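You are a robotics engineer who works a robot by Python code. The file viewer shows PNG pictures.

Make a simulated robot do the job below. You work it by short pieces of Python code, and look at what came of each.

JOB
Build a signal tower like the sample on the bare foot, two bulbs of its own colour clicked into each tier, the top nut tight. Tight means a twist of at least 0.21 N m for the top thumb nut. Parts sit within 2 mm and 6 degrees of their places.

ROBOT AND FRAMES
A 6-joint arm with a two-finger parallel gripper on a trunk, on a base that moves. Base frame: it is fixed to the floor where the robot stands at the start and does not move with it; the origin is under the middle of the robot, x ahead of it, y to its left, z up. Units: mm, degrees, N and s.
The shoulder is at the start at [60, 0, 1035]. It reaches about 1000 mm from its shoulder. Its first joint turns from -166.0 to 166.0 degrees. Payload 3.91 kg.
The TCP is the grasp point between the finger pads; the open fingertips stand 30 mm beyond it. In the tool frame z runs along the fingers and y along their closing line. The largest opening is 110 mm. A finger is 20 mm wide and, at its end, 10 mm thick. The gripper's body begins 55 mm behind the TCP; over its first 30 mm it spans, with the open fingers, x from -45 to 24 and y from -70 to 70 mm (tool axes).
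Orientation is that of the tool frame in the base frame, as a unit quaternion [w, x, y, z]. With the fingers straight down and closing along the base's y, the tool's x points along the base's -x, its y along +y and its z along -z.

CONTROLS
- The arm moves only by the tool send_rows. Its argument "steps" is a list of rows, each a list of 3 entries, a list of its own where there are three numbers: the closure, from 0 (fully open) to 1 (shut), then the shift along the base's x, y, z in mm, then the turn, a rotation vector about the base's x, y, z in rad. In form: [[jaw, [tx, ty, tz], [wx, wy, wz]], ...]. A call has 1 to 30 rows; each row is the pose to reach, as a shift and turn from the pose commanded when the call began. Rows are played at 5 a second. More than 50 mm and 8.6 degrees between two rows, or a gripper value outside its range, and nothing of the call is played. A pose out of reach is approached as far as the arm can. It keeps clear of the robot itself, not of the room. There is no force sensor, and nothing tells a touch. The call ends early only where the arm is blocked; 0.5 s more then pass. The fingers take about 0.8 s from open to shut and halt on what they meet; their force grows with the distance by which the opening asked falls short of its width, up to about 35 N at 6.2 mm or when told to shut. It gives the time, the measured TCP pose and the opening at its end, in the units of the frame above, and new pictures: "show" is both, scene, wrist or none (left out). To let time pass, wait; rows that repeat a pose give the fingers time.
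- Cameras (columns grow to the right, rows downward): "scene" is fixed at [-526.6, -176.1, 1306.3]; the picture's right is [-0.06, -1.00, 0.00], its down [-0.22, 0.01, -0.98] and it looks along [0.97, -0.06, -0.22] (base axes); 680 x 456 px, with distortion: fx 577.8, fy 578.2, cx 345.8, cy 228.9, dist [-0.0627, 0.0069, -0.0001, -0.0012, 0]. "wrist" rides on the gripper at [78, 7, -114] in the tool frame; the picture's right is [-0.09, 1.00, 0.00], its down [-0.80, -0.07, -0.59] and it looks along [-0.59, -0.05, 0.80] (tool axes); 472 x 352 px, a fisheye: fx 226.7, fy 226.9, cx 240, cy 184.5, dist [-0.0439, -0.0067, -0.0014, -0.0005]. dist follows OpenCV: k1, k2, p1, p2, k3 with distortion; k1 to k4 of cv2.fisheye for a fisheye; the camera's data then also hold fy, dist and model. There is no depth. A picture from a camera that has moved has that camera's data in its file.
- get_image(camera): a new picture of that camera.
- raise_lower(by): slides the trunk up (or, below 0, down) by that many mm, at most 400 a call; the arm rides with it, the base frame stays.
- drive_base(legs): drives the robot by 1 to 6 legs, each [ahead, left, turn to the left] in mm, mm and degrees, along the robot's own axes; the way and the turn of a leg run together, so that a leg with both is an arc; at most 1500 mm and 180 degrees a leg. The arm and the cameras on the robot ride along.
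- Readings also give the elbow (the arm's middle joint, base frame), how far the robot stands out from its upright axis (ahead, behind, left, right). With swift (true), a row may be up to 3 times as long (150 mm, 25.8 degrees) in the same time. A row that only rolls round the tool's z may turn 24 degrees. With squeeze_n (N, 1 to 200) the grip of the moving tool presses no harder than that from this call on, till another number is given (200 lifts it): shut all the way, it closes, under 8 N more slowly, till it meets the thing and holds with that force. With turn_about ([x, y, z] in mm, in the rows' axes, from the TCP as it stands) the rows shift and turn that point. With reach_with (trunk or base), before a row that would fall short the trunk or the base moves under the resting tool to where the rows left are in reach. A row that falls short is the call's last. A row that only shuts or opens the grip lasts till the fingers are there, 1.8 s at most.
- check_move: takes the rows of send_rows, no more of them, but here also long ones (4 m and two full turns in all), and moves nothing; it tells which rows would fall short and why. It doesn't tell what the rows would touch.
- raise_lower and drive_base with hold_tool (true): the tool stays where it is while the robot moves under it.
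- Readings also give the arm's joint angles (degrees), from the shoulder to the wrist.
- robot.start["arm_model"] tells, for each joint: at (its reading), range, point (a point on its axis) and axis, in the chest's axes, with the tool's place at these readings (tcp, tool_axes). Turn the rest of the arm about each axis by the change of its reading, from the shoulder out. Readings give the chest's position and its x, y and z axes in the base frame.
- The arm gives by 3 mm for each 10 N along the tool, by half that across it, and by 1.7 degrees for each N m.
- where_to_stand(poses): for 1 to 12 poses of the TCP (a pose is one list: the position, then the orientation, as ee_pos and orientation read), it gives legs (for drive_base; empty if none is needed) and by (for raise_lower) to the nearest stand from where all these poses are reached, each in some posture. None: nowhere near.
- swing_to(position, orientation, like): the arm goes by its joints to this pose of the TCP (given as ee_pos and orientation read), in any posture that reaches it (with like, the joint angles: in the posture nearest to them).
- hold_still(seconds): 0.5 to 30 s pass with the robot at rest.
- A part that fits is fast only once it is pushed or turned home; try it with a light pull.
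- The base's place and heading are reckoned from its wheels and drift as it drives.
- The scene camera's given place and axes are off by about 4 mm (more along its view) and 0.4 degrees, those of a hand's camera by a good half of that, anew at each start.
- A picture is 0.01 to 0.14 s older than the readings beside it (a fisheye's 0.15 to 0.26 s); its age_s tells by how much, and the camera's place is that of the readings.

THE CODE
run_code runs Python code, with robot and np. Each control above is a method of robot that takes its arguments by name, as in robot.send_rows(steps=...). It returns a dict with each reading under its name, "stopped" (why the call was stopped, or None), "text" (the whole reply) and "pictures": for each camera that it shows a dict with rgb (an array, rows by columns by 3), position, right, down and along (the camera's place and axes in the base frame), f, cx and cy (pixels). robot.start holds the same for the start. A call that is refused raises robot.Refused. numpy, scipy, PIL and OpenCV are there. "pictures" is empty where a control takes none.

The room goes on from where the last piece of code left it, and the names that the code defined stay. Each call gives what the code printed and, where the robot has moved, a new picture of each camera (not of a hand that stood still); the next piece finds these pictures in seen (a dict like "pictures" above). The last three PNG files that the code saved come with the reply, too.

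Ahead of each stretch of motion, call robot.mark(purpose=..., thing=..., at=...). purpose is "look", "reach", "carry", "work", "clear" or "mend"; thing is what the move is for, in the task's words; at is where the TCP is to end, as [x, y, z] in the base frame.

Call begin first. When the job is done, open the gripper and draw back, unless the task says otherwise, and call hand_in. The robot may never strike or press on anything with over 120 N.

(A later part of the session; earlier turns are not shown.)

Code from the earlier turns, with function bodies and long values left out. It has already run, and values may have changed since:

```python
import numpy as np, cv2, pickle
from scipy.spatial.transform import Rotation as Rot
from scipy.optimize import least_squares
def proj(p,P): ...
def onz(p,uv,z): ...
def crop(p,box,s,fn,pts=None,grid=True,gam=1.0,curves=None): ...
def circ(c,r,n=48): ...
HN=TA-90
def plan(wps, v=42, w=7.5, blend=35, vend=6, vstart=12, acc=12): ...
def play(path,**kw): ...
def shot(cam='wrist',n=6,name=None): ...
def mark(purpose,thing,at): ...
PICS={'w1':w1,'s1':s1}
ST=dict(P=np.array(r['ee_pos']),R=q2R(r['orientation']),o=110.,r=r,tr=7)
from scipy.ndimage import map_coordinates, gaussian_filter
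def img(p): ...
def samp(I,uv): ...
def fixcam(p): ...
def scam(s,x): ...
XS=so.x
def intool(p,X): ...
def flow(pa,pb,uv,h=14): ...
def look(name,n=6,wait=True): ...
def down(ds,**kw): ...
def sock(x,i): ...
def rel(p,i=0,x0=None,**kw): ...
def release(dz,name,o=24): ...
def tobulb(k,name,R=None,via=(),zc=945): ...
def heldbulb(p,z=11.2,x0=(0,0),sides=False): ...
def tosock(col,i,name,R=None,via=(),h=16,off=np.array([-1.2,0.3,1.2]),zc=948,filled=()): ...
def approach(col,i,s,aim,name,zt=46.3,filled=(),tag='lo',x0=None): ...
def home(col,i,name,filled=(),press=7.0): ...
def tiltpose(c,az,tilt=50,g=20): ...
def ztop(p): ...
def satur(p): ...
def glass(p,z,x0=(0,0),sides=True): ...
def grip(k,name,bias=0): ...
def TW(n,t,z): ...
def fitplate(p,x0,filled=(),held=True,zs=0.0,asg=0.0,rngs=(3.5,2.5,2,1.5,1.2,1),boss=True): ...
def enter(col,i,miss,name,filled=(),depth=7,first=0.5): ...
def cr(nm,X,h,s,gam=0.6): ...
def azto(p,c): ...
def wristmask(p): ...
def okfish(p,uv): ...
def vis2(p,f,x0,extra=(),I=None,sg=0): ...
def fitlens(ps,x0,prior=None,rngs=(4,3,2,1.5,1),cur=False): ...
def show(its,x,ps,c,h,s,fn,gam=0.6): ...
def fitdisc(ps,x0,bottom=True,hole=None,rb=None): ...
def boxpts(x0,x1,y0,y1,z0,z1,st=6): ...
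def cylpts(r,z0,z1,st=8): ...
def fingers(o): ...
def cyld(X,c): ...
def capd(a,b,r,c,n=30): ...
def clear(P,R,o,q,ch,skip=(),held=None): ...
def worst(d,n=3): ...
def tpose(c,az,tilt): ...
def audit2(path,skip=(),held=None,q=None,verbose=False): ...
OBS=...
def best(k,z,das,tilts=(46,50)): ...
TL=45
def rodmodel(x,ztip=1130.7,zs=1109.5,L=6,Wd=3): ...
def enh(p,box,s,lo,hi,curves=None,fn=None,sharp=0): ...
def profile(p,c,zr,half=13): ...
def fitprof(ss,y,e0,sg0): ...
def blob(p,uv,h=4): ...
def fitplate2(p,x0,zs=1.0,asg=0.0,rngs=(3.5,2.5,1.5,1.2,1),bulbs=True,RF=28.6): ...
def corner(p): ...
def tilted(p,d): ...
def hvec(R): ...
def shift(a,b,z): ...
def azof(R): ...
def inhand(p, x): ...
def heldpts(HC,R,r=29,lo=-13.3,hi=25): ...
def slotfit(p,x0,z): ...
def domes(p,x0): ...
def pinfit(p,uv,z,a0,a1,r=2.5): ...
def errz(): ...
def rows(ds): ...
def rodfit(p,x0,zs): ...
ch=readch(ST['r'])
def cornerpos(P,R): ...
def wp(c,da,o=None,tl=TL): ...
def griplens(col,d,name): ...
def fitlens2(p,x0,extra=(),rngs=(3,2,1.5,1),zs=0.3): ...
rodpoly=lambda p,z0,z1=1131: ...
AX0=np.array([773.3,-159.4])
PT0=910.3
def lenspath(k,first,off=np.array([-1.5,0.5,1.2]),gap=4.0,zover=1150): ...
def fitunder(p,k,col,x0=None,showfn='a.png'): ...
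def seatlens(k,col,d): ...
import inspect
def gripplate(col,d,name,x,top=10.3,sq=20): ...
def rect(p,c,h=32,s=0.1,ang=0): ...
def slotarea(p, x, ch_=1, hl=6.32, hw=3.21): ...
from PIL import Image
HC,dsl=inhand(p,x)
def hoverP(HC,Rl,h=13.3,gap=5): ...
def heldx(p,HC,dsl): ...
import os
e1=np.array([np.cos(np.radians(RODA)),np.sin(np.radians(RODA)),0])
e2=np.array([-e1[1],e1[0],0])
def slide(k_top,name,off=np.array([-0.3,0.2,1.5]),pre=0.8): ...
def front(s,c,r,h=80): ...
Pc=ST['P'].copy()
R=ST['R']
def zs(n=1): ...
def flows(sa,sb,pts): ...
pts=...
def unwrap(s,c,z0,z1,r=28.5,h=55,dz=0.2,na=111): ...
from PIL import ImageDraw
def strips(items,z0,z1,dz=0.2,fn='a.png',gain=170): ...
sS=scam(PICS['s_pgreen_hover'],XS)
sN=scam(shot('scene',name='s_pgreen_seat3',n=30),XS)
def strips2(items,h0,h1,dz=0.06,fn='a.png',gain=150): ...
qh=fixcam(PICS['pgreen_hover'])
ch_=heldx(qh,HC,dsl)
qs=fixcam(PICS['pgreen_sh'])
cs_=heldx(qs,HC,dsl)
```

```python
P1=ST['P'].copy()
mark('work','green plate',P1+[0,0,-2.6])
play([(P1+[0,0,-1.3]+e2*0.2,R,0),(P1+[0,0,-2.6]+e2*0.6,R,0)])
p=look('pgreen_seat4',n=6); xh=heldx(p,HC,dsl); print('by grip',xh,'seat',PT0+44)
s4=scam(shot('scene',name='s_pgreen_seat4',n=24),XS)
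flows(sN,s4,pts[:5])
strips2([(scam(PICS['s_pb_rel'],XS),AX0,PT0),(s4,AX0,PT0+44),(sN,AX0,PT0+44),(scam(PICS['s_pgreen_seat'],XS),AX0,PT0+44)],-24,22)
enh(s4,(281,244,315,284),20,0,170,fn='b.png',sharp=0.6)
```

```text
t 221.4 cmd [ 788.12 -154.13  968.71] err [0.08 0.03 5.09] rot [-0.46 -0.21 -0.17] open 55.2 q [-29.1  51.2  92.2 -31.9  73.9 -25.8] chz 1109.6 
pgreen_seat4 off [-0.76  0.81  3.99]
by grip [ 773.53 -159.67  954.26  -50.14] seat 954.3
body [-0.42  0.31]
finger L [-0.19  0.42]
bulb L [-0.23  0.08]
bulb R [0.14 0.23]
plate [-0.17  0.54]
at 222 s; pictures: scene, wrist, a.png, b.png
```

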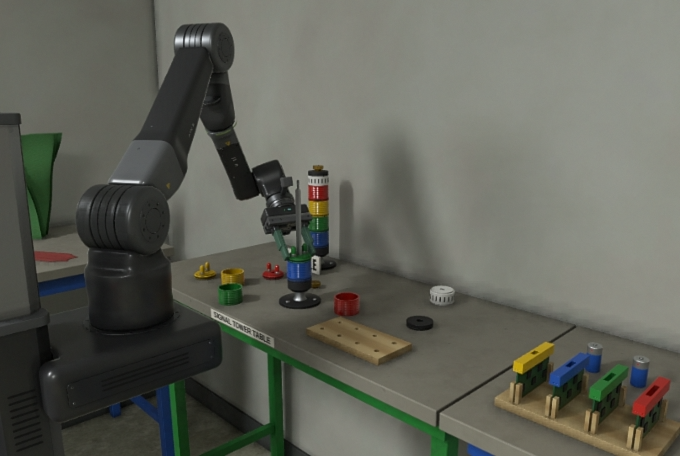

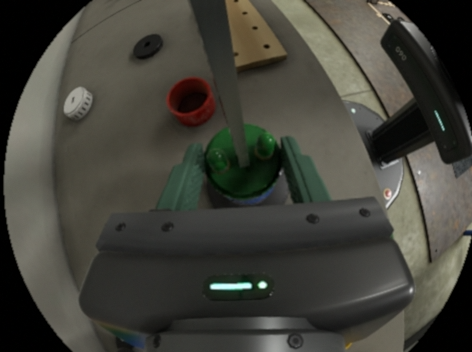

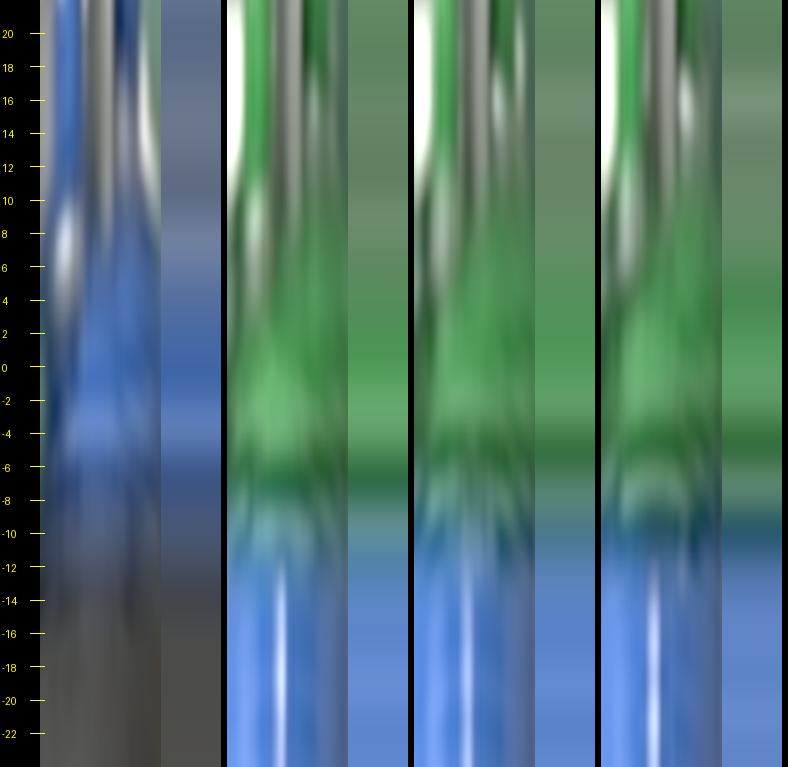

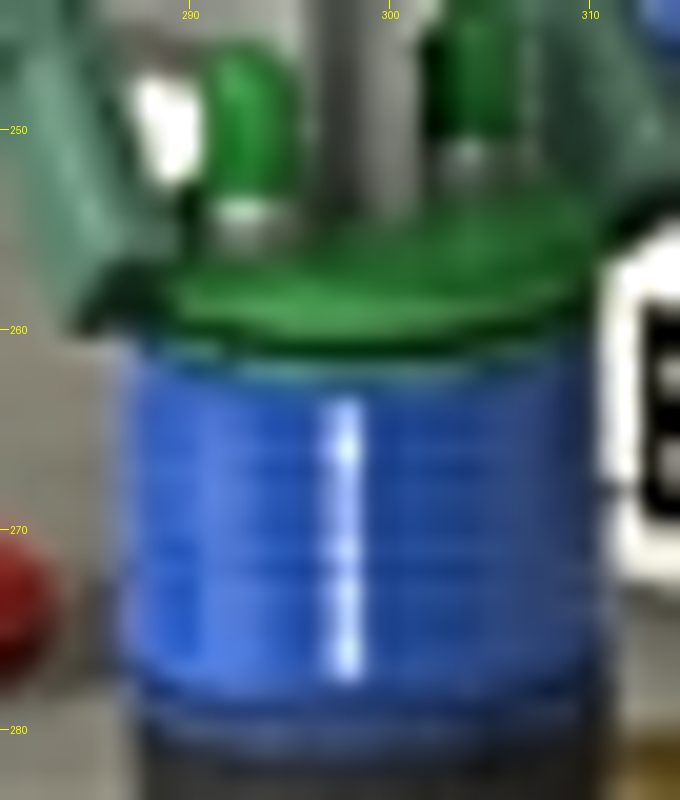

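```python
wp_=[('domeL',(215,158),7),('domeR',(268,142),7),('ringL',(220,171),5),('ringR',(262,157),5),('edge near',(243,195),5),('edge far',(256,124),4),('finger',(285,140),6)]
for k in ['pgreen_seat','pgreen_seat2','pgreen_seat4']:
    print(k); flows(PICS['pgreen_sh'] if k=='pgreen_seat' else PICS['pgreen_seat'],PICS[k],wp_)
ims=[]
for k in ['pgreen_seat','pgreen_seat4']:
    enh(PICS[k],(198,115,288,210),7,0,140,fn='t.png',sharp=0.6); ims.append(np.array(Image.open('t.png').convert('RGB')))
Image.fromarray(np.hstack(ims)).save('a.png'); os.remove('t.png')
```

```text
pgreen_seat
domeL [-0.29 -0.53]
domeR [-0.   -0.07]
ringL [ 0.39 -0.17]
ringR [ 0.03 -0.19]
edge near [0.1  0.11]
edge far [0.8  0.38]
finger [0.42 1.24]
pgreen_seat2
domeL [-0.03 -0.06]
domeR [-0.19 -0.19]
ringL [ 0.4  -0.36]
ringR [-0.22  0.02]
edge near [0.39 0.16]
edge far [0.46 0.48]
finger [0.02 0.02]
pgreen_seat4
domeL [-0.09 -1.16]
domeR [-0.18 -1.06]
ringL [ 0.48 -1.19]
ringR [-0.04 -0.01]
edge near [-0.57  0.07]
edge far [2.34 1.34]
finger [-0.01  0.01]
at 222 s; pictures: a.png
```

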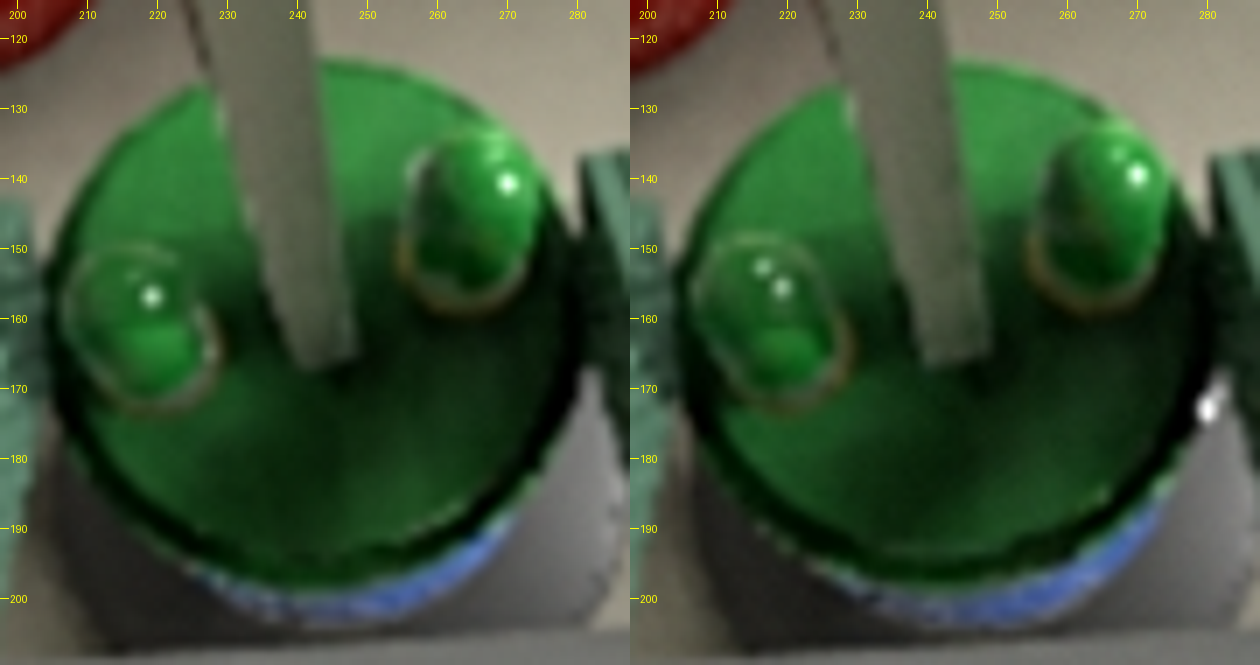

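```python
P2=ST['P'].copy()
mark('work','green plate',P2-e1*1.6)
play([(P2-e1*0.8+[0,0,0.3],R,0),(P2-e1*1.6+[0,0,0.3],R,0)])
p=look('pgreen_seat5',n=10); xh=heldx(p,HC,dsl); print('by grip',xh,'seat',PT0+44)
s5=scam(shot('scene',name='s_pgreen_seat5',n=24),XS)
flows(PICS['s_pgreen_seat'],s5,pts[:5]); flows(PICS['pgreen_seat'],p,wp_[:2]+[('crescent',(255,200),5)])
strips2([(scam(PICS['s_pb_rel'],XS),AX0,PT0),(s5,AX0,PT0+44),(s4,AX0,PT0+44)],-24,22)
ims=[]
for k in ['pgreen_seat4','pgreen_seat5']:
    enh(PICS[k],(198,115,288,210),7,0,140,fn='t.png',sharp=0.6); ims.append(np.array(Image.open('t.png').convert('RGB')))
Image.fromarray(np.hstack(ims)).save('b.png'); os.remove('t.png')
```

```text
t 222.5 cmd [ 786.88 -155.15  969.01] err [0.42 1.85 4.49] rot [-0.31 -0.18 -0.11] open 55.1 q [-29.1  51.2  92.3 -31.9  73.8 -25.9] chz 1110.7 
pgreen_seat5 off [0.46 2.11 4.43]
by grip [ 773.56 -159.34  954.94  -50.23] seat 954.3
body [0.27 0.39]
finger L [0.24 0.37]
bulb L [0.17 0.02]
bulb R [0.22 0.46]
plate [0.14 0.84]
domeL [-0.02 -1.28]
domeR [-0.06 -1.04]
crescent [ 1.31 -0.16]
at 223 s; pictures: scene, wrist, a.png, b.png
```

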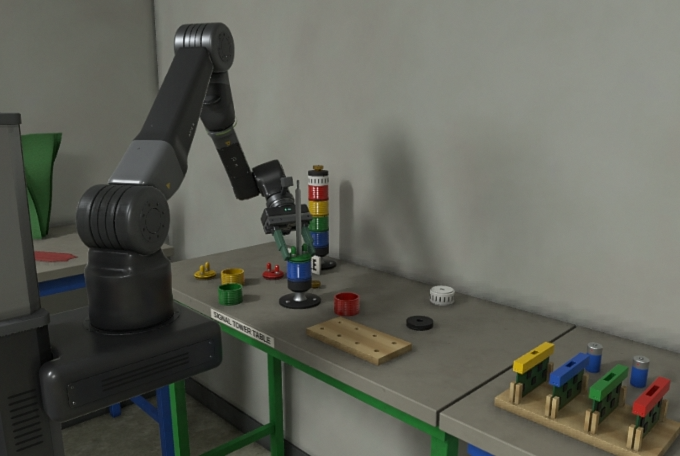

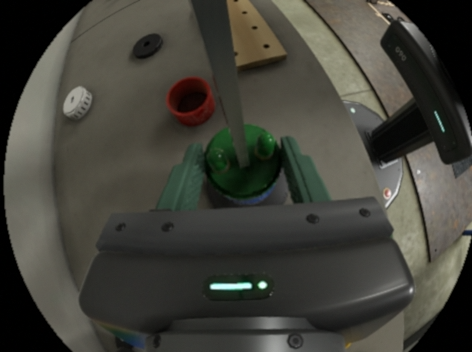

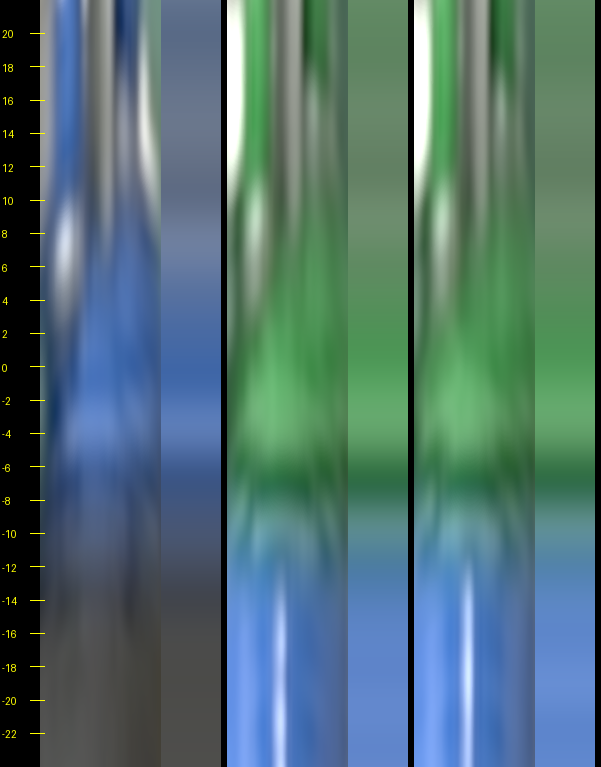

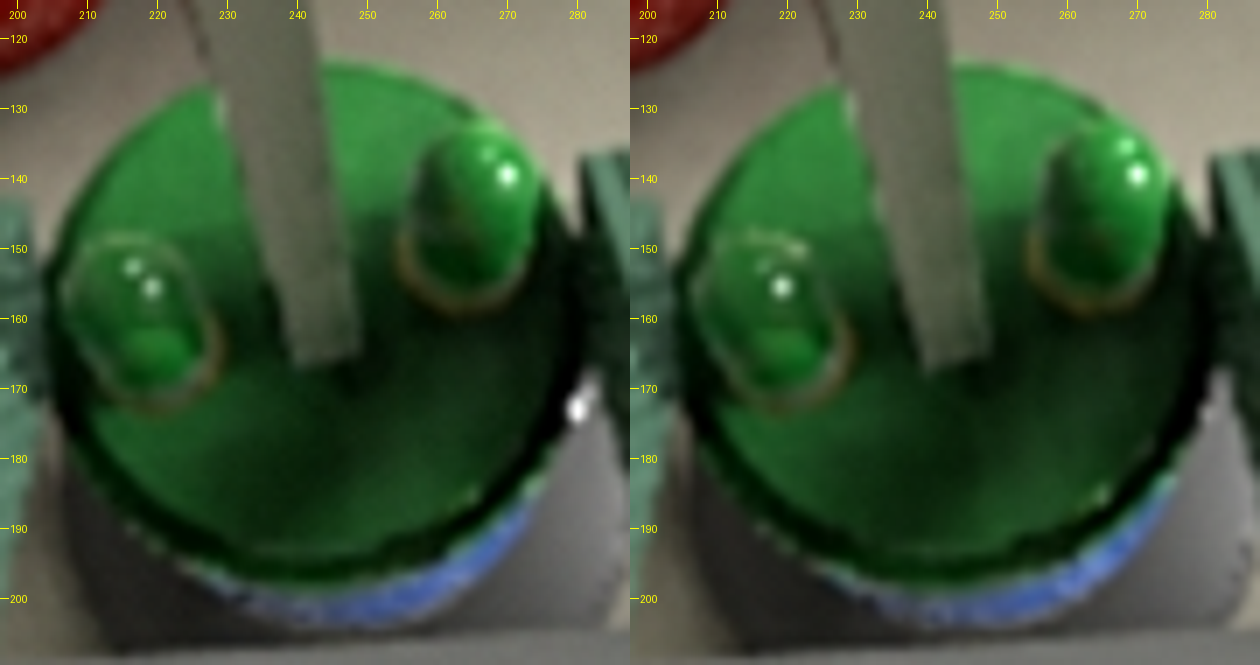

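```python
def ego(pa,pb,feats,verbose=False):
    # feats: (uv,z,h); returns small rigid motion of the hand (shift of plate centre, rotvec deg)
    c=pa['Pm']+pa['Rm']@HC; X=[];D=[];W=[]
    for uv,z,h in feats:
        X.append(onz(pa,uv,z)); D.append(flow(pa,pb,uv,h=h))
    X=np.array(X);D=np.array(D); u0=proj(pa,X)
    def rs(y):
        Rr=Rot.from_rotvec(np.radians(y[3:])).as_matrix(); Xn=c+(X-c-y[:3])@Rr
        return (proj(pa,Xn)-u0-D).ravel()
    r=least_squares(rs,np.zeros(6),loss='soft_l1',f_scale=0.08)
    if verbose: print(np.round(np.c_[D,r.fun.reshape(-1,2)],2))
    J=r.jac; cov=np.linalg.inv(J.T@J)*0.08**2
    return r.x.round(2),np.sqrt(np.diag(cov)).round(2)
A=fixcam(PICS['pgreen_seat'])
feats=[((77,101),862,14),((147,46),850,15),((180,98),870,12),((190,118),850,8),((270,45),853,12),((252,14),853,9),((247,60),847,7),((335,25),0,14),((350,60),0,12),((415,255),0,14),((385,225),0,8),((335,125),840,7),((305,45),840,7),((432,200),0,9),((60,160),900,12),((300,14),0,8)]
for k in ['pgreen_seat2','pgreen_seat4','pgreen_seat5']:
    print(k,ego(A,PICS[k],feats,verbose=(k=='pgreen_seat4')))
crop(A,(0,0,472,352),2,'a.png',pts=np.array([f[0] for f in feats],float))
```

```text
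pgreen_seat2 (array([-0.12, -0.93, -0.46,  0.  , -0.02, -0.07]), array([0.13, 0.1 , 0.13, 0.02, 0.02, 0.02]))
[[ 0.76  0.95 -0.05 -0.04]
 [ 0.58  0.68 -0.01 -0.04]
 [ 0.74  0.58  0.02 -0.04]
 [-0.24  0.86  1.13 -0.29]
 [ 0.74  0.02  0.06  0.05]
 [ 0.55  0.24  0.02 -0.11]
 [ 1.37 -0.03 -0.54  0.24]
 [ 0.76 -0.    0.01  0.04]
 [ 1.16  0.12 -0.15 -0.09]
 [ 1.65  1.95  0.03 -1.83]
 [ 0.1   0.02  1.59  0.17]
 [ 1.46 -0.41 -0.05  0.49]
 [ 1.12  0.28 -0.24 -0.34]
 [ 1.63 -0.11 -0.08  0.05]
 [ 0.72  0.58  0.02  0.39]
 [ 0.57  0.15  0.16  0.04]]
pgreen_seat4 (array([-0.35, -0.9 , -0.95, -0.45, -0.02, -0.1 ]), array([0.13, 0.11, 0.13, 0.02, 0.02, 0.02]))
pgreen_seat5 (array([-0.35, -0.48, -0.85, -0.25, -0.08, -0.06]), array([0.12, 0.09, 0.14, 0.02, 0.02, 0.02]))
at 223 s; pictures: a.png
```

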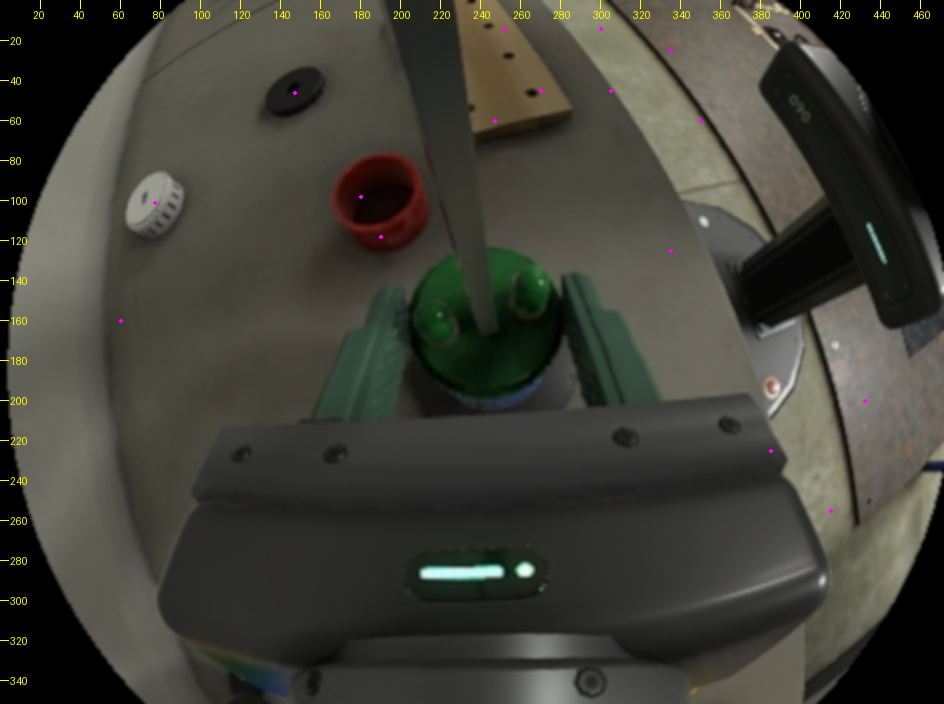

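```python
ims=[]
for nm in ['s_lblue_seat2','s_pgreen_hover','s_pgreen_sh']:
    s=scam(PICS[nm],XS); c=np.r_[AX0,943.2]
    cs=[proj(s,circ(c,28.5,60)),front(s,c-[0,0,36],28.5,90),front(s,c-[0,0,44],28.5,90)]
    enh(s,(284,252,314,286),15,0,200,curves=cs,fn='t.png',sharp=0.3); ims.append(np.array(Image.open('t.png').convert('RGB')))
Image.fromarray(np.hstack(ims)).save('a.png'); os.remove('t.png')
flows(PICS['s_lblue_seat2'],PICS['s_pgreen_hover'],[('rim',(303,261),3),('side R',(310,268),3),('low',(300,280),5)])
flows(PICS['s_pgreen_hover'],PICS['s_pgreen_seat'],[('side R',(310,268),3),('side L',(287,268),3),('low',(300,280),5)])
flows(PICS['s_pgreen_hover'],PICS['s_pgreen_seat5'],[('side R',(310,268),3),('side L',(287,268),3),('low',(300,280),5)])
flows(PICS['s_pgreen_seat'],PICS['s_pgreen_seat5'],[('side R',(310,268),3),('side L',(287,268),3),('low',(300,280),5),('rod',(297,188),6)])
```

```text
rim [-0.17 -0.3 ]
side R [0.06 0.09]
low [-0.06  0.1 ]
side R [ 0.02 -0.01]
side L [ 0.03 -0.08]
low [ 0.24 -0.12]
side R [ 0.14 -0.03]
side L [-0.01  0.57]
low [ 0.35 -0.35]
side R [ 0.12 -0.02]
side L [-0.09  0.34]
low [ 0.12 -0.28]
rod [0.02 0.42]
at 223 s; pictures: a.png
```

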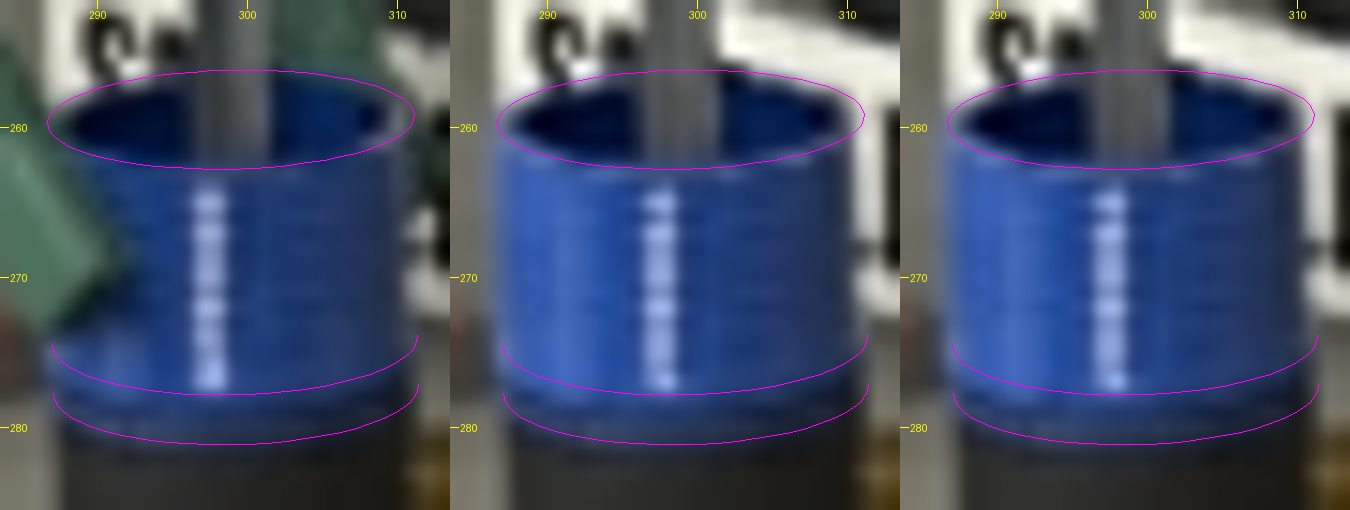

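```python
Rb=R.copy(); HB=HC+Rb.T@np.array([0,0,-13.3]); cb=Pc+Rb@HB; ax=np.cross(hvec(Rb),[0,0,1])
def rk(dz,d1,d2,th):
    Rn=Rot.from_rotvec(ax*np.radians(th)).as_matrix()@Rb
    return (cb+e1*d1+e2*d2+[0,0,dz]-Rn@HB,Rn,0)
seq=[rk(0.6,0,-0.8,0.9),rk(1.2,0.9,-0.7,1.8),rk(1.2,1.8,-0.7,1.8),rk(4,0.3,-0.7,2.6),rk(4,-1.5,-0.7,2.6),rk(2,-1.5,-0.7,2.6),rk(0,-1.2,-0.7,2.2),rk(-1.5,-0.5,-0.7,1.8)]
mark('mend','green plate',seq[-1][0])
play(seq)
p=look('pgreen_seat6',n=10); xh=heldx(p,HC,dsl); print('by grip',xh,'seat',PT0+44)
s6=scam(shot('scene',name='s_pgreen_seat6',n=24),XS)
flows(PICS['s_pgreen_seat'],s6,pts[1:5]); flows(PICS['pgreen_seat'],p,wp_[:2])
strips2([(scam(PICS['s_pb_rel'],XS),AX0,PT0),(s6,AX0,PT0+44),(s5,AX0,PT0+44)],-24,22)
ims=[]
for k in ['pgreen_seat5','pgreen_seat6']:
    enh(PICS[k],(198,115,288,210),7,0,140,fn='t.png',sharp=0.6); ims.append(np.array(Image.open('t.png').convert('RGB')))
Image.fromarray(np.hstack(ims)).save('b.png'); os.remove('t.png')
```

```text
t 224.8 cmd [ 788.44 -153.8   968.72] err [-0.24  0.9   6.28] rot [-0.47  0.14 -0.04] open 55.1 q [-29.5  52.2  91.5 -32.6  75.9 -25.3] chz 1111.4 
pgreen_seat6 off [0.02 0.91 5.82]
by grip [ 774.01 -159.56  956.69  -50.08] seat 954.3
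finger L [0.26 0.3 ]
bulb L [0.22 0.01]
bulb R [0.04 0.06]
plate [0.27 0.15]
domeL [ 0.07 -1.36]
domeR [-0.06 -1.13]
at 225 s; pictures: scene, wrist, a.png, b.png
```

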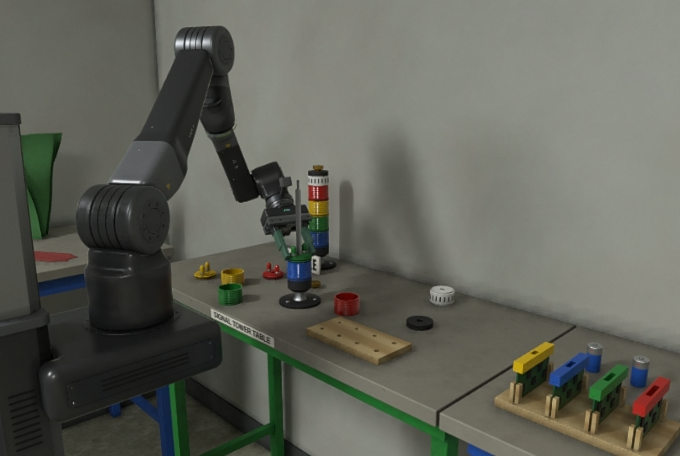

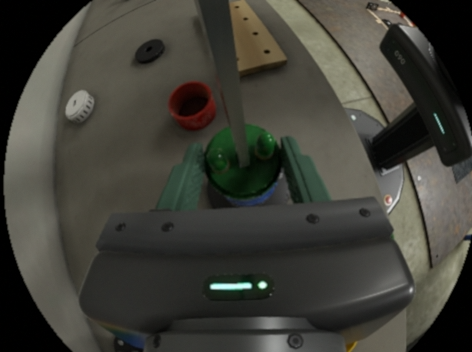

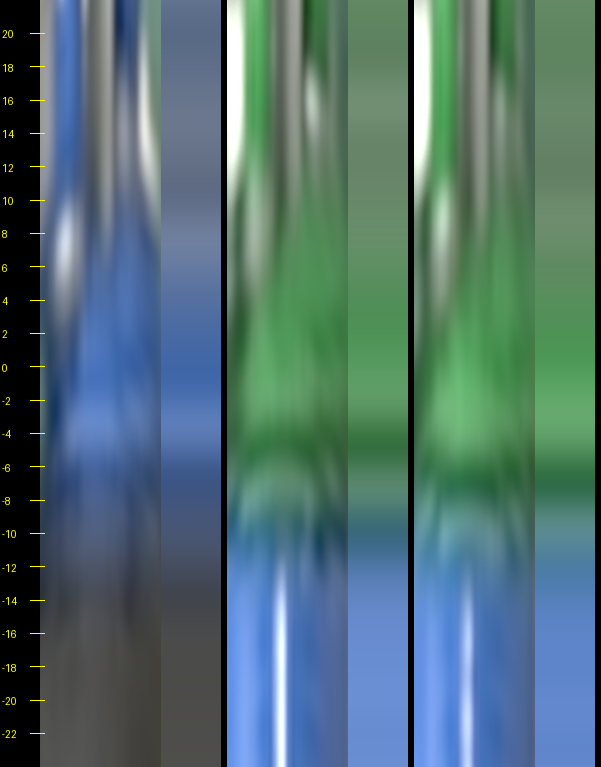

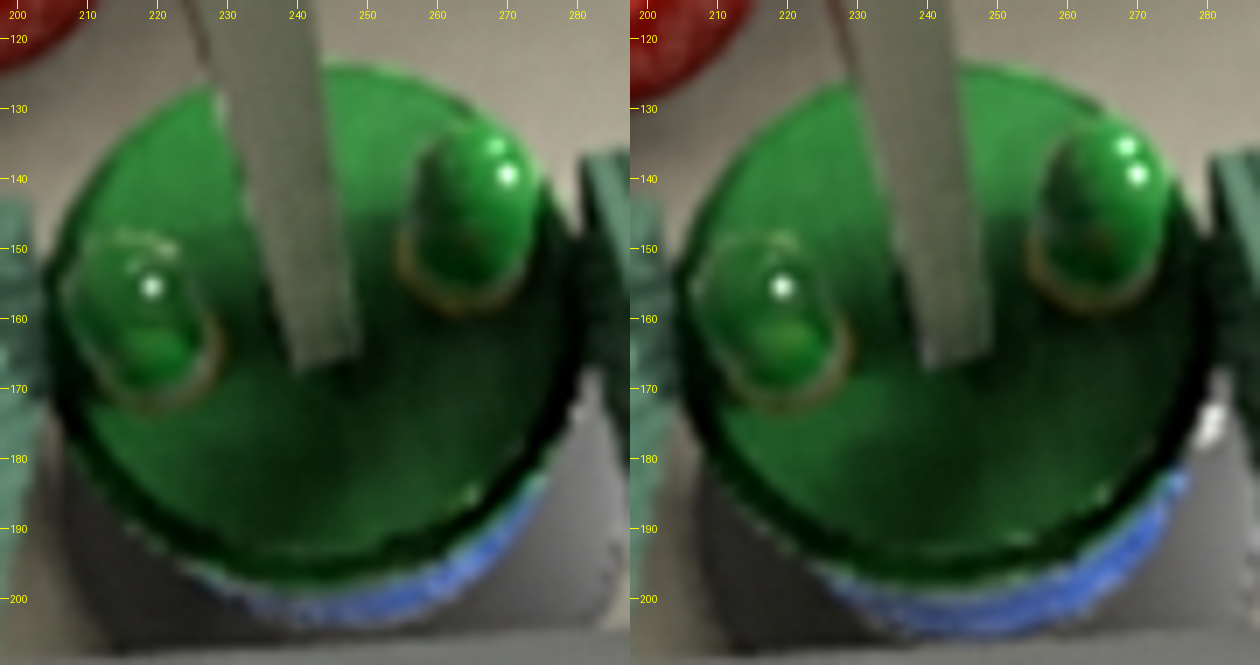

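```python
def ego2(pa,pb,feats,verbose=False,iters=2):
    pa=pa if 'Pm' in pa else fixcam(pa); pb=pb if 'Pm' in pb else fixcam(pb)
    c=pa['Pm']+pa['Rm']@HC; Ia=gaussian_filter(img(pa).mean(2),0.6); Ib=gaussian_filter(img(pb).mean(2),0.6)
    G=[];X=[];Aa=[]
    for uv,z,h in feats:
        g=np.stack(np.meshgrid(np.arange(-h,h+1),np.arange(-h,h+1)),-1).reshape(-1,2)+np.array(uv,float)
        X.append(np.array([onz(pa,q,z) for q in g])); a=samp(Ia,g); Aa.append(a-a.mean())
    def rs(y):
        Rr=Rot.from_rotvec(np.radians(y[3:])).as_matrix(); out=[]
        for Xi,a in zip(X,Aa):
            b=samp(Ib,proj(pa,c+(Xi-c-y[:3])@Rr)); b=b-b.mean(); out.append(b*(a.std()/b.std())-a)
        return np.concatenate(out)
    y0=np.r_[pb['Pm']+pb['Rm']@HC-c,np.degrees(Rot.from_matrix(pb['Rm']@pa['Rm'].T).as_rotvec())]
    r=least_squares(rs,y0+1e-3,loss='soft_l1',f_scale=2,jac='3-point',diff_step=None,x_scale=[1,1,1,.3,.3,.3])
    return r.x.round(2),np.sqrt((r.fun**2).mean()).round(2)
feats=[((77,101),862,16),((147,46),850,16),((172,100),868,10),((270,45),853,12),((252,16),853,9),((335,25),0,14),((350,60),0,12),((428,245),0,12),((432,190),0,9),((340,92),0,7),((300,14),0,8),((276,190),850,4)]
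for k in ['pgreen_seat2','pgreen_seat4','pgreen_seat5','pgreen_seat6']:
    y,e=ego2(A,PICS[k],feats[:-1]); print(k,y,e,'e1,e2',round(y[:3]@e1,2),round(y[:3]@e2,2))
for k in ['s_pgreen_seat','s_pgreen_seat3','s_pgreen_seat4','s_pgreen_seat5','s_pgreen_seat6']:
    s=img(PICS[k]); 
    print(k,np.round(s[264:268,284:289,:].mean((0,2)),1),np.round(s[264:268,308:313,:].mean((0,2)),1),np.round(s[264:276,295:301,:].mean((0,2)),0))
```

```text
pgreen_seat2 [-0.16 -0.96 -0.5  -0.02 -0.04 -0.09] 1.26 e1,e2 -0.73 -0.64
pgreen_seat4 [-0.23 -0.79 -1.   -0.51 -0.02 -0.13] 1.8 e1,e2 -0.68 -0.46
pgreen_seat5 [-0.33 -0.71 -1.08 -0.27 -0.09 -0.11] 1.45 e1,e2 -0.71 -0.34
pgreen_seat6 [-0.09 -0.84 -0.38 -1.38  2.02 -0.1 ] 2.54 e1,e2 -0.6 -0.59
s_pgreen_seat [82.6 82.4 86.4 84.6 81.2] [ 45.2  42.1  57.2 120.2 127.3] [ 69.  72. 109. 123.  67.  57.]
s_pgreen_seat3 [82.9 82.5 86.1 85.2 79.3] [ 46.9  43.2  55.8 115.6 138.7] [ 70.  71.  96. 115.  71.  59.]
s_pgreen_seat4 [82.7 82.7 86.4 84.9 77.9] [ 45.7  42.5  54.7 115.7 138.4] [ 69.  71.  99. 124.  71.  58.]
s_pgreen_seat5 [82.8 83.  86.6 84.1 77.5] [ 45.7  42.6  55.7 116.1 138.5] [ 68.  72. 113. 149.  76.  57.]
s_pgreen_seat6 [82.8 82.3 86.  85.7 76.7] [ 46.9  44.8  53.3 103.6 140.9] [ 68.  69. 112. 162.  80.  56.]
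at 225 s; pictures: none, as the robot has not moved
```

```python
seq=[rk(0.4,-0.8,-0.5,1.8),rk(1.0,-1.0,0.0,1.8),rk(1.0,-1.0,0.6,1.8),rk(0.8,-1.0,1.2,1.8),rk(-0.2,-0.7,0.8,1.8),rk(-1.3,-0.5,0.4,1.8)]
mark('mend','green plate',seq[-1][0])
play(seq)
p=look('pgreen_seat7',n=10); xh=heldx(p,HC,dsl); print('by grip',xh,'seat',PT0+44)
y,e=ego2(A,p,feats[:-1]); print(y,e,'e1,e2',round(y[:3]@e1,2),round(y[:3]@e2,2))
s7=scam(shot('scene',name='s_pgreen_seat7',n=24),XS)
flows(PICS['s_pgreen_seat'],s7,pts[1:5]); flows(PICS['pgreen_seat'],p,wp_[:2])
strips2([(scam(PICS['s_pb_rel'],XS),AX0,PT0),(s7,AX0,PT0+44),(s6,AX0,PT0+44)],-24,22)
enh(s7,(281,244,315,284),20,0,170,fn='b.png',sharp=0.6)
```

```text
t 226.7 cmd [ 787.74 -152.95  968.92] err [ 0.06 -0.75  1.78] rot [ 0.14  0.27 -0.06] open 55.1 q [-29.5  52.2  91.7 -32.4  75.6 -25.7] chz 1109.8 
pgreen_seat7 off [ 0.08 -0.78  2.21]
by grip [ 773.32 -160.23  953.26  -50.55] seat 954.3
[-0.59 -0.43 -2.45 -0.74  2.15  0.07] 3.17 e1,e2 -0.73 0.04
finger L [-0.04  0.69]
bulb L [0.01 0.12]
bulb R [-0.09  1.2 ]
plate [0.16 1.1 ]
domeL [ 0.01 -1.32]
domeR [-0.06 -1.1 ]
at 227 s; pictures: scene, wrist, a.png, b.png
```

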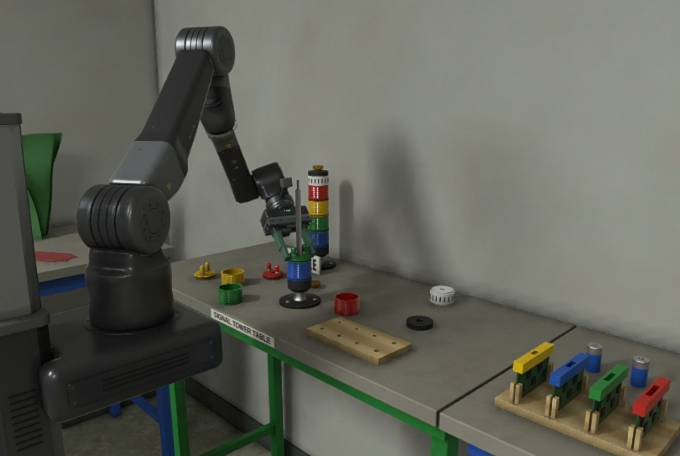

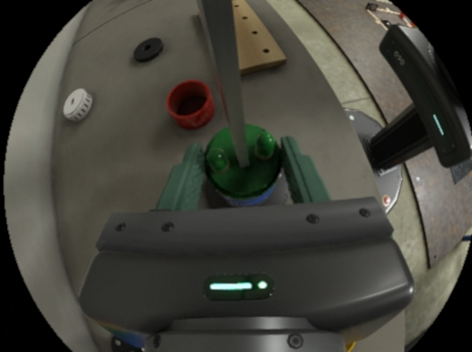

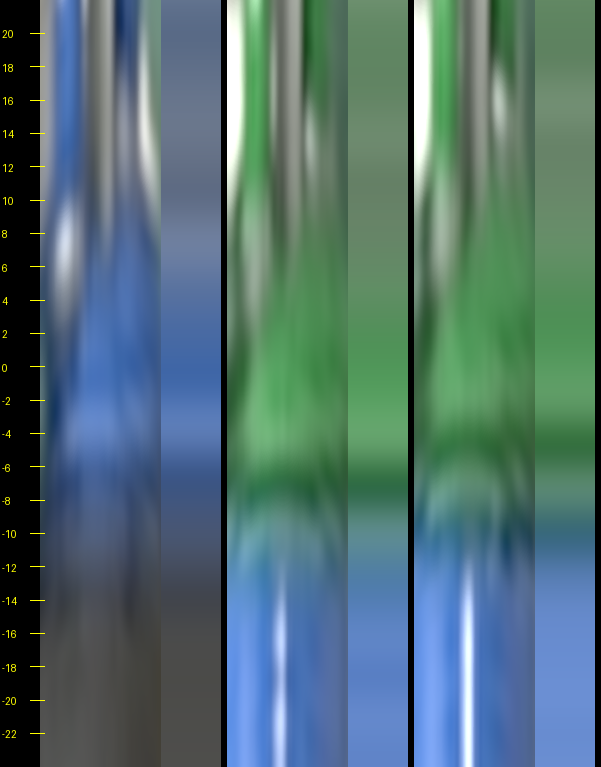

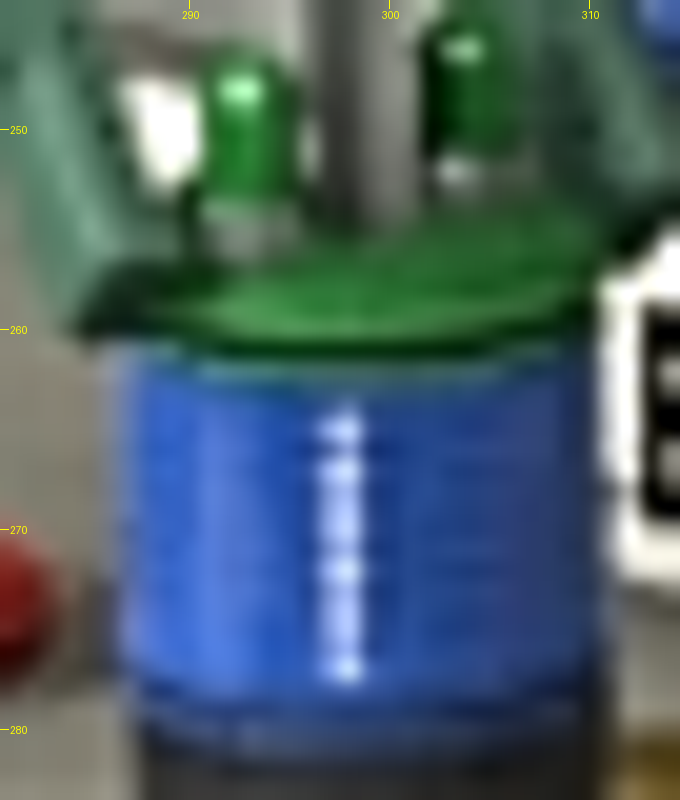

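```python
OBS['tower'][1]=(773,-159.3,29,954); OBS['tower']=OBS['tower'][:3]+[(773,-159.3,23,984)]
print(ch)
best('l_green',849,[-110,-100,-90,-80,-70],tilts=(45,))
P0=ST['P'].copy(); R0=ST['R'].copy()
back=P0-R0[:,2]*58
for da in (-100,-90):
    Pg,Rg=tpose([792.5,3.8,860],HN+da,TL)
    path=plan([(back,R0,76),(np.array([835,-70,1005.]),Rg,76),(Pg+[0,0,60]-hvec(Rg)*15,Rg,76),(Pg,Rg,76)],blend=40,vstart=8,vend=5)
    print(da,len(path),audit2(path[3:],skip=('l_green',)))
```

```text
(array([ 428. ,  186.5, 1109.2]), array([[ 0.64,  0.77,  0.  ],
       [-0.77,  0.64, -0.  ],
       [-0.  , -0.  ,  1.  ]]))
l_green 45 -110 [([-48, 61, 94, -17, 69, -10], [('l_yellow', 12), ('table', 44), ('tower', 69)])]
l_green 45 -100 [([-51, 60, 97, -23, 65, -12], [('l_yellow', 12), ('table', 44), ('tower', 72)])]
l_green 45 -90 [([-53, 60, 101, -30, 61, -13], [('l_yellow', 19), ('table', 44), ('tower', 77)])]
l_green 45 -80 [([-55, 59, 106, -37, 56, -13], [('l_yellow', 24), ('table', 44), ('p_yellow', 82)])]
l_green 45 -70 [([-57, 58, 111, -47, 52, -11], [('l_yellow', 28), ('table', 44), ('p_yellow', 90)])]
rows 8 ok True [('l_yellow', 21), ('tower', 38), ('l_green', 53), ('table', 55), ('p_yellow', 87)] qend [-50.  59.  98. -23.  66. -13.] max dq [10.  4.  3.  5.  5.  4.]
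-100 11 (True, np.float64(20.67389417178595), array([-50.48,  59.02,  97.69, -22.86,  65.86, -12.53]))
rows 9 ok True [('l_yellow', 26), ('tower', 34), ('l_green', 53), ('table', 55), ('p_yellow', 84)] qend [-53.  58. 102. -29.  62. -14.] max dq [9. 4. 4. 2. 4. 4.]
-90 12 (True, np.float64(25.66912361116757), array([-52.98,  58.29, 101.9 , -29.39,  61.54, -13.58]))
at 227 s; pictures: none, as the robot has not moved
```

```python
mark('clear','green plate',back)
play([(P0,R0,76)])
path=plan([(back,R0,76),(np.array([835,-70,1005.]),Rg,76),(Pg+[0,0,60]-hvec(Rg)*15,Rg,76),(Pg,Rg,76)],blend=40,vstart=8,vend=5)
mark('reach','green lens',Pg)
play(path)
p=look('lgreen_pre',n=8)
x,rms,cs=fitlens2(p,np.array([792.5,3.8,876.]),zs=0.3); d=tilted(p,x[:3]-corner(p)); print(x,rms,d)
crop(p,(180,95,305,210),8,'a.png',gam=0.6,curves=cs)
s=scam(shot('scene',name='s_lgreen_pre',n=24),XS)
strips2([(scam(PICS['s_pb_rel'],XS),AX0,PT0),(s,AX0,PT0+44),(s7,AX0,PT0+44)],-24,22,fn='b.png')
```

```text
t 228.0 cmd [ 787.74 -152.95  968.92] err [-1.14 -1.05  1.18] rot [-0.08  0.01  0.2 ] open 76.1 q [-29.4  52.2  92.1 -32.5  75.  -25.4] chz 1109.8 
t 230.8 cmd [803.25  12.98 888.28] err [ 0.75 -0.28  1.92] rot [-0.03  0.25  0.  ] open 76.1 q [-53.   58.  101.8 -29.3  62.1 -13.8] chz 1109.9 
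lgreen_pre off [ 0.17 -1.03  1.83]
[791.28   4.89 876.36] 0.2593567667608425 [-0.44  2.48 14.46]
at 231 s; pictures: scene, wrist, a.png, b.png
```

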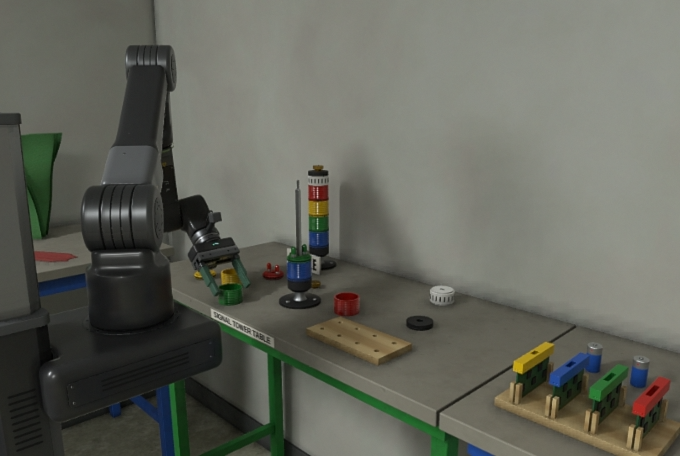

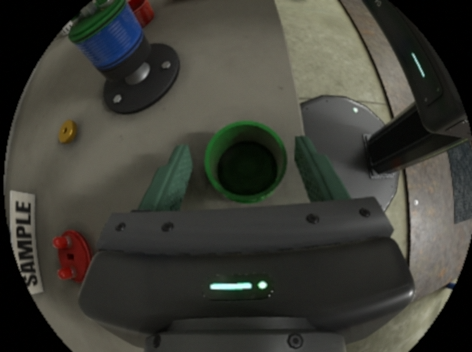

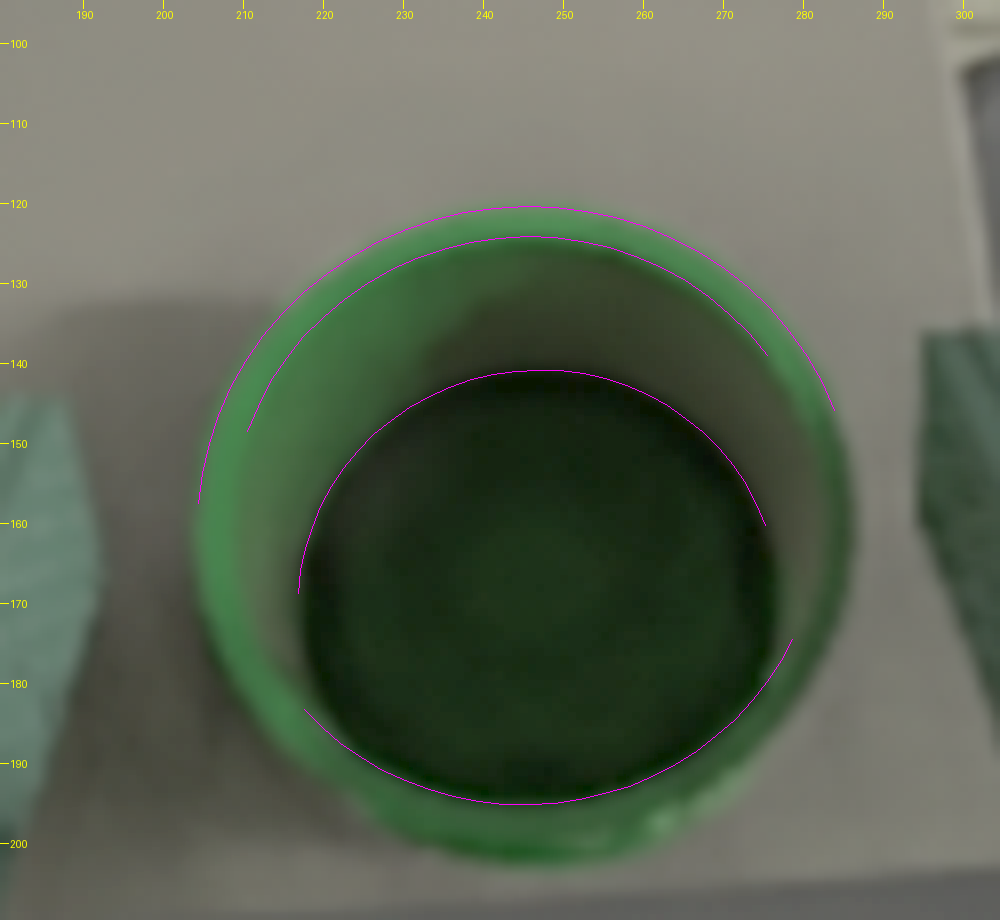

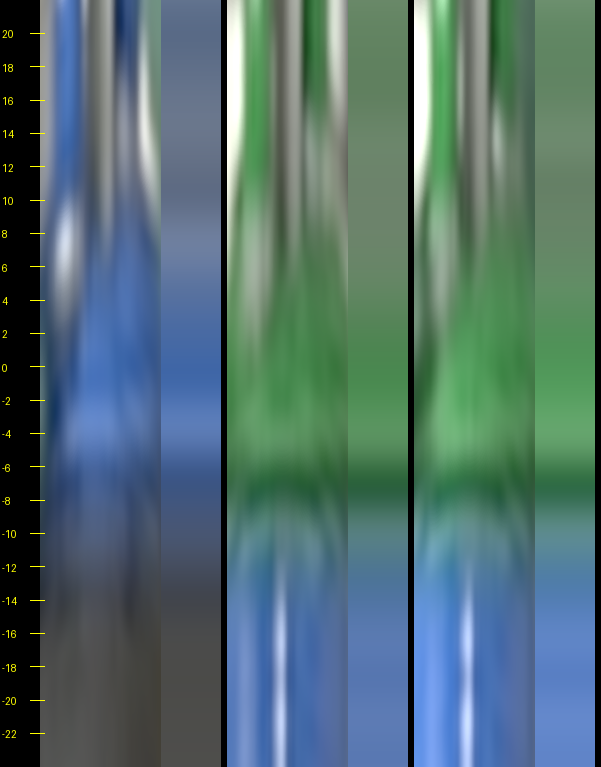

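```python
enh(p,(55,0,190,120),8,0,150,fn='b.png',sharp=0.6)
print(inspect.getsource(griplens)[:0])
def griplens(col,d,name):
    P0=ST['P'].copy(); R=ST['R']; dz=d[2]-26.8; tgt=P0+shift(d[0],d[1],dz)
    mark('reach',name,tgt)
    play([(P0+shift(d[0],d[1],dz*0.5),R,73),(P0+shift(d[0],d[1],dz*0.9),R,69),(tgt,R,66),(tgt,R,0)],squeeze_n=15)
    p=look(f'l{col}_grip',n=10); ST['w']=ST['r']['opening']; assert 54<ST['w']<59
    x,rms,cs=fitlens2(p,corner(p)+[0,0,26.8],zs=0.2); print(x,rms,tilted(p,x[:3]-corner(p)))
    crop(p,(180,95,305,210),8,'a.png',gam=0.6,curves=cs)
    return intool(p,x[:3])
HC=griplens('green',d,'green lens'); print(HC)
```

```text
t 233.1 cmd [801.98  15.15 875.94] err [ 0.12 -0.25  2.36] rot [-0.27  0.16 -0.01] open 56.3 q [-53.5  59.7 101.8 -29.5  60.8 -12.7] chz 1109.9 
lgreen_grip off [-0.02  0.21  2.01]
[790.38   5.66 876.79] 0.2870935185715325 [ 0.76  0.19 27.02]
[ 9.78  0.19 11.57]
at 234 s; pictures: scene, wrist, b.png, a.png
```

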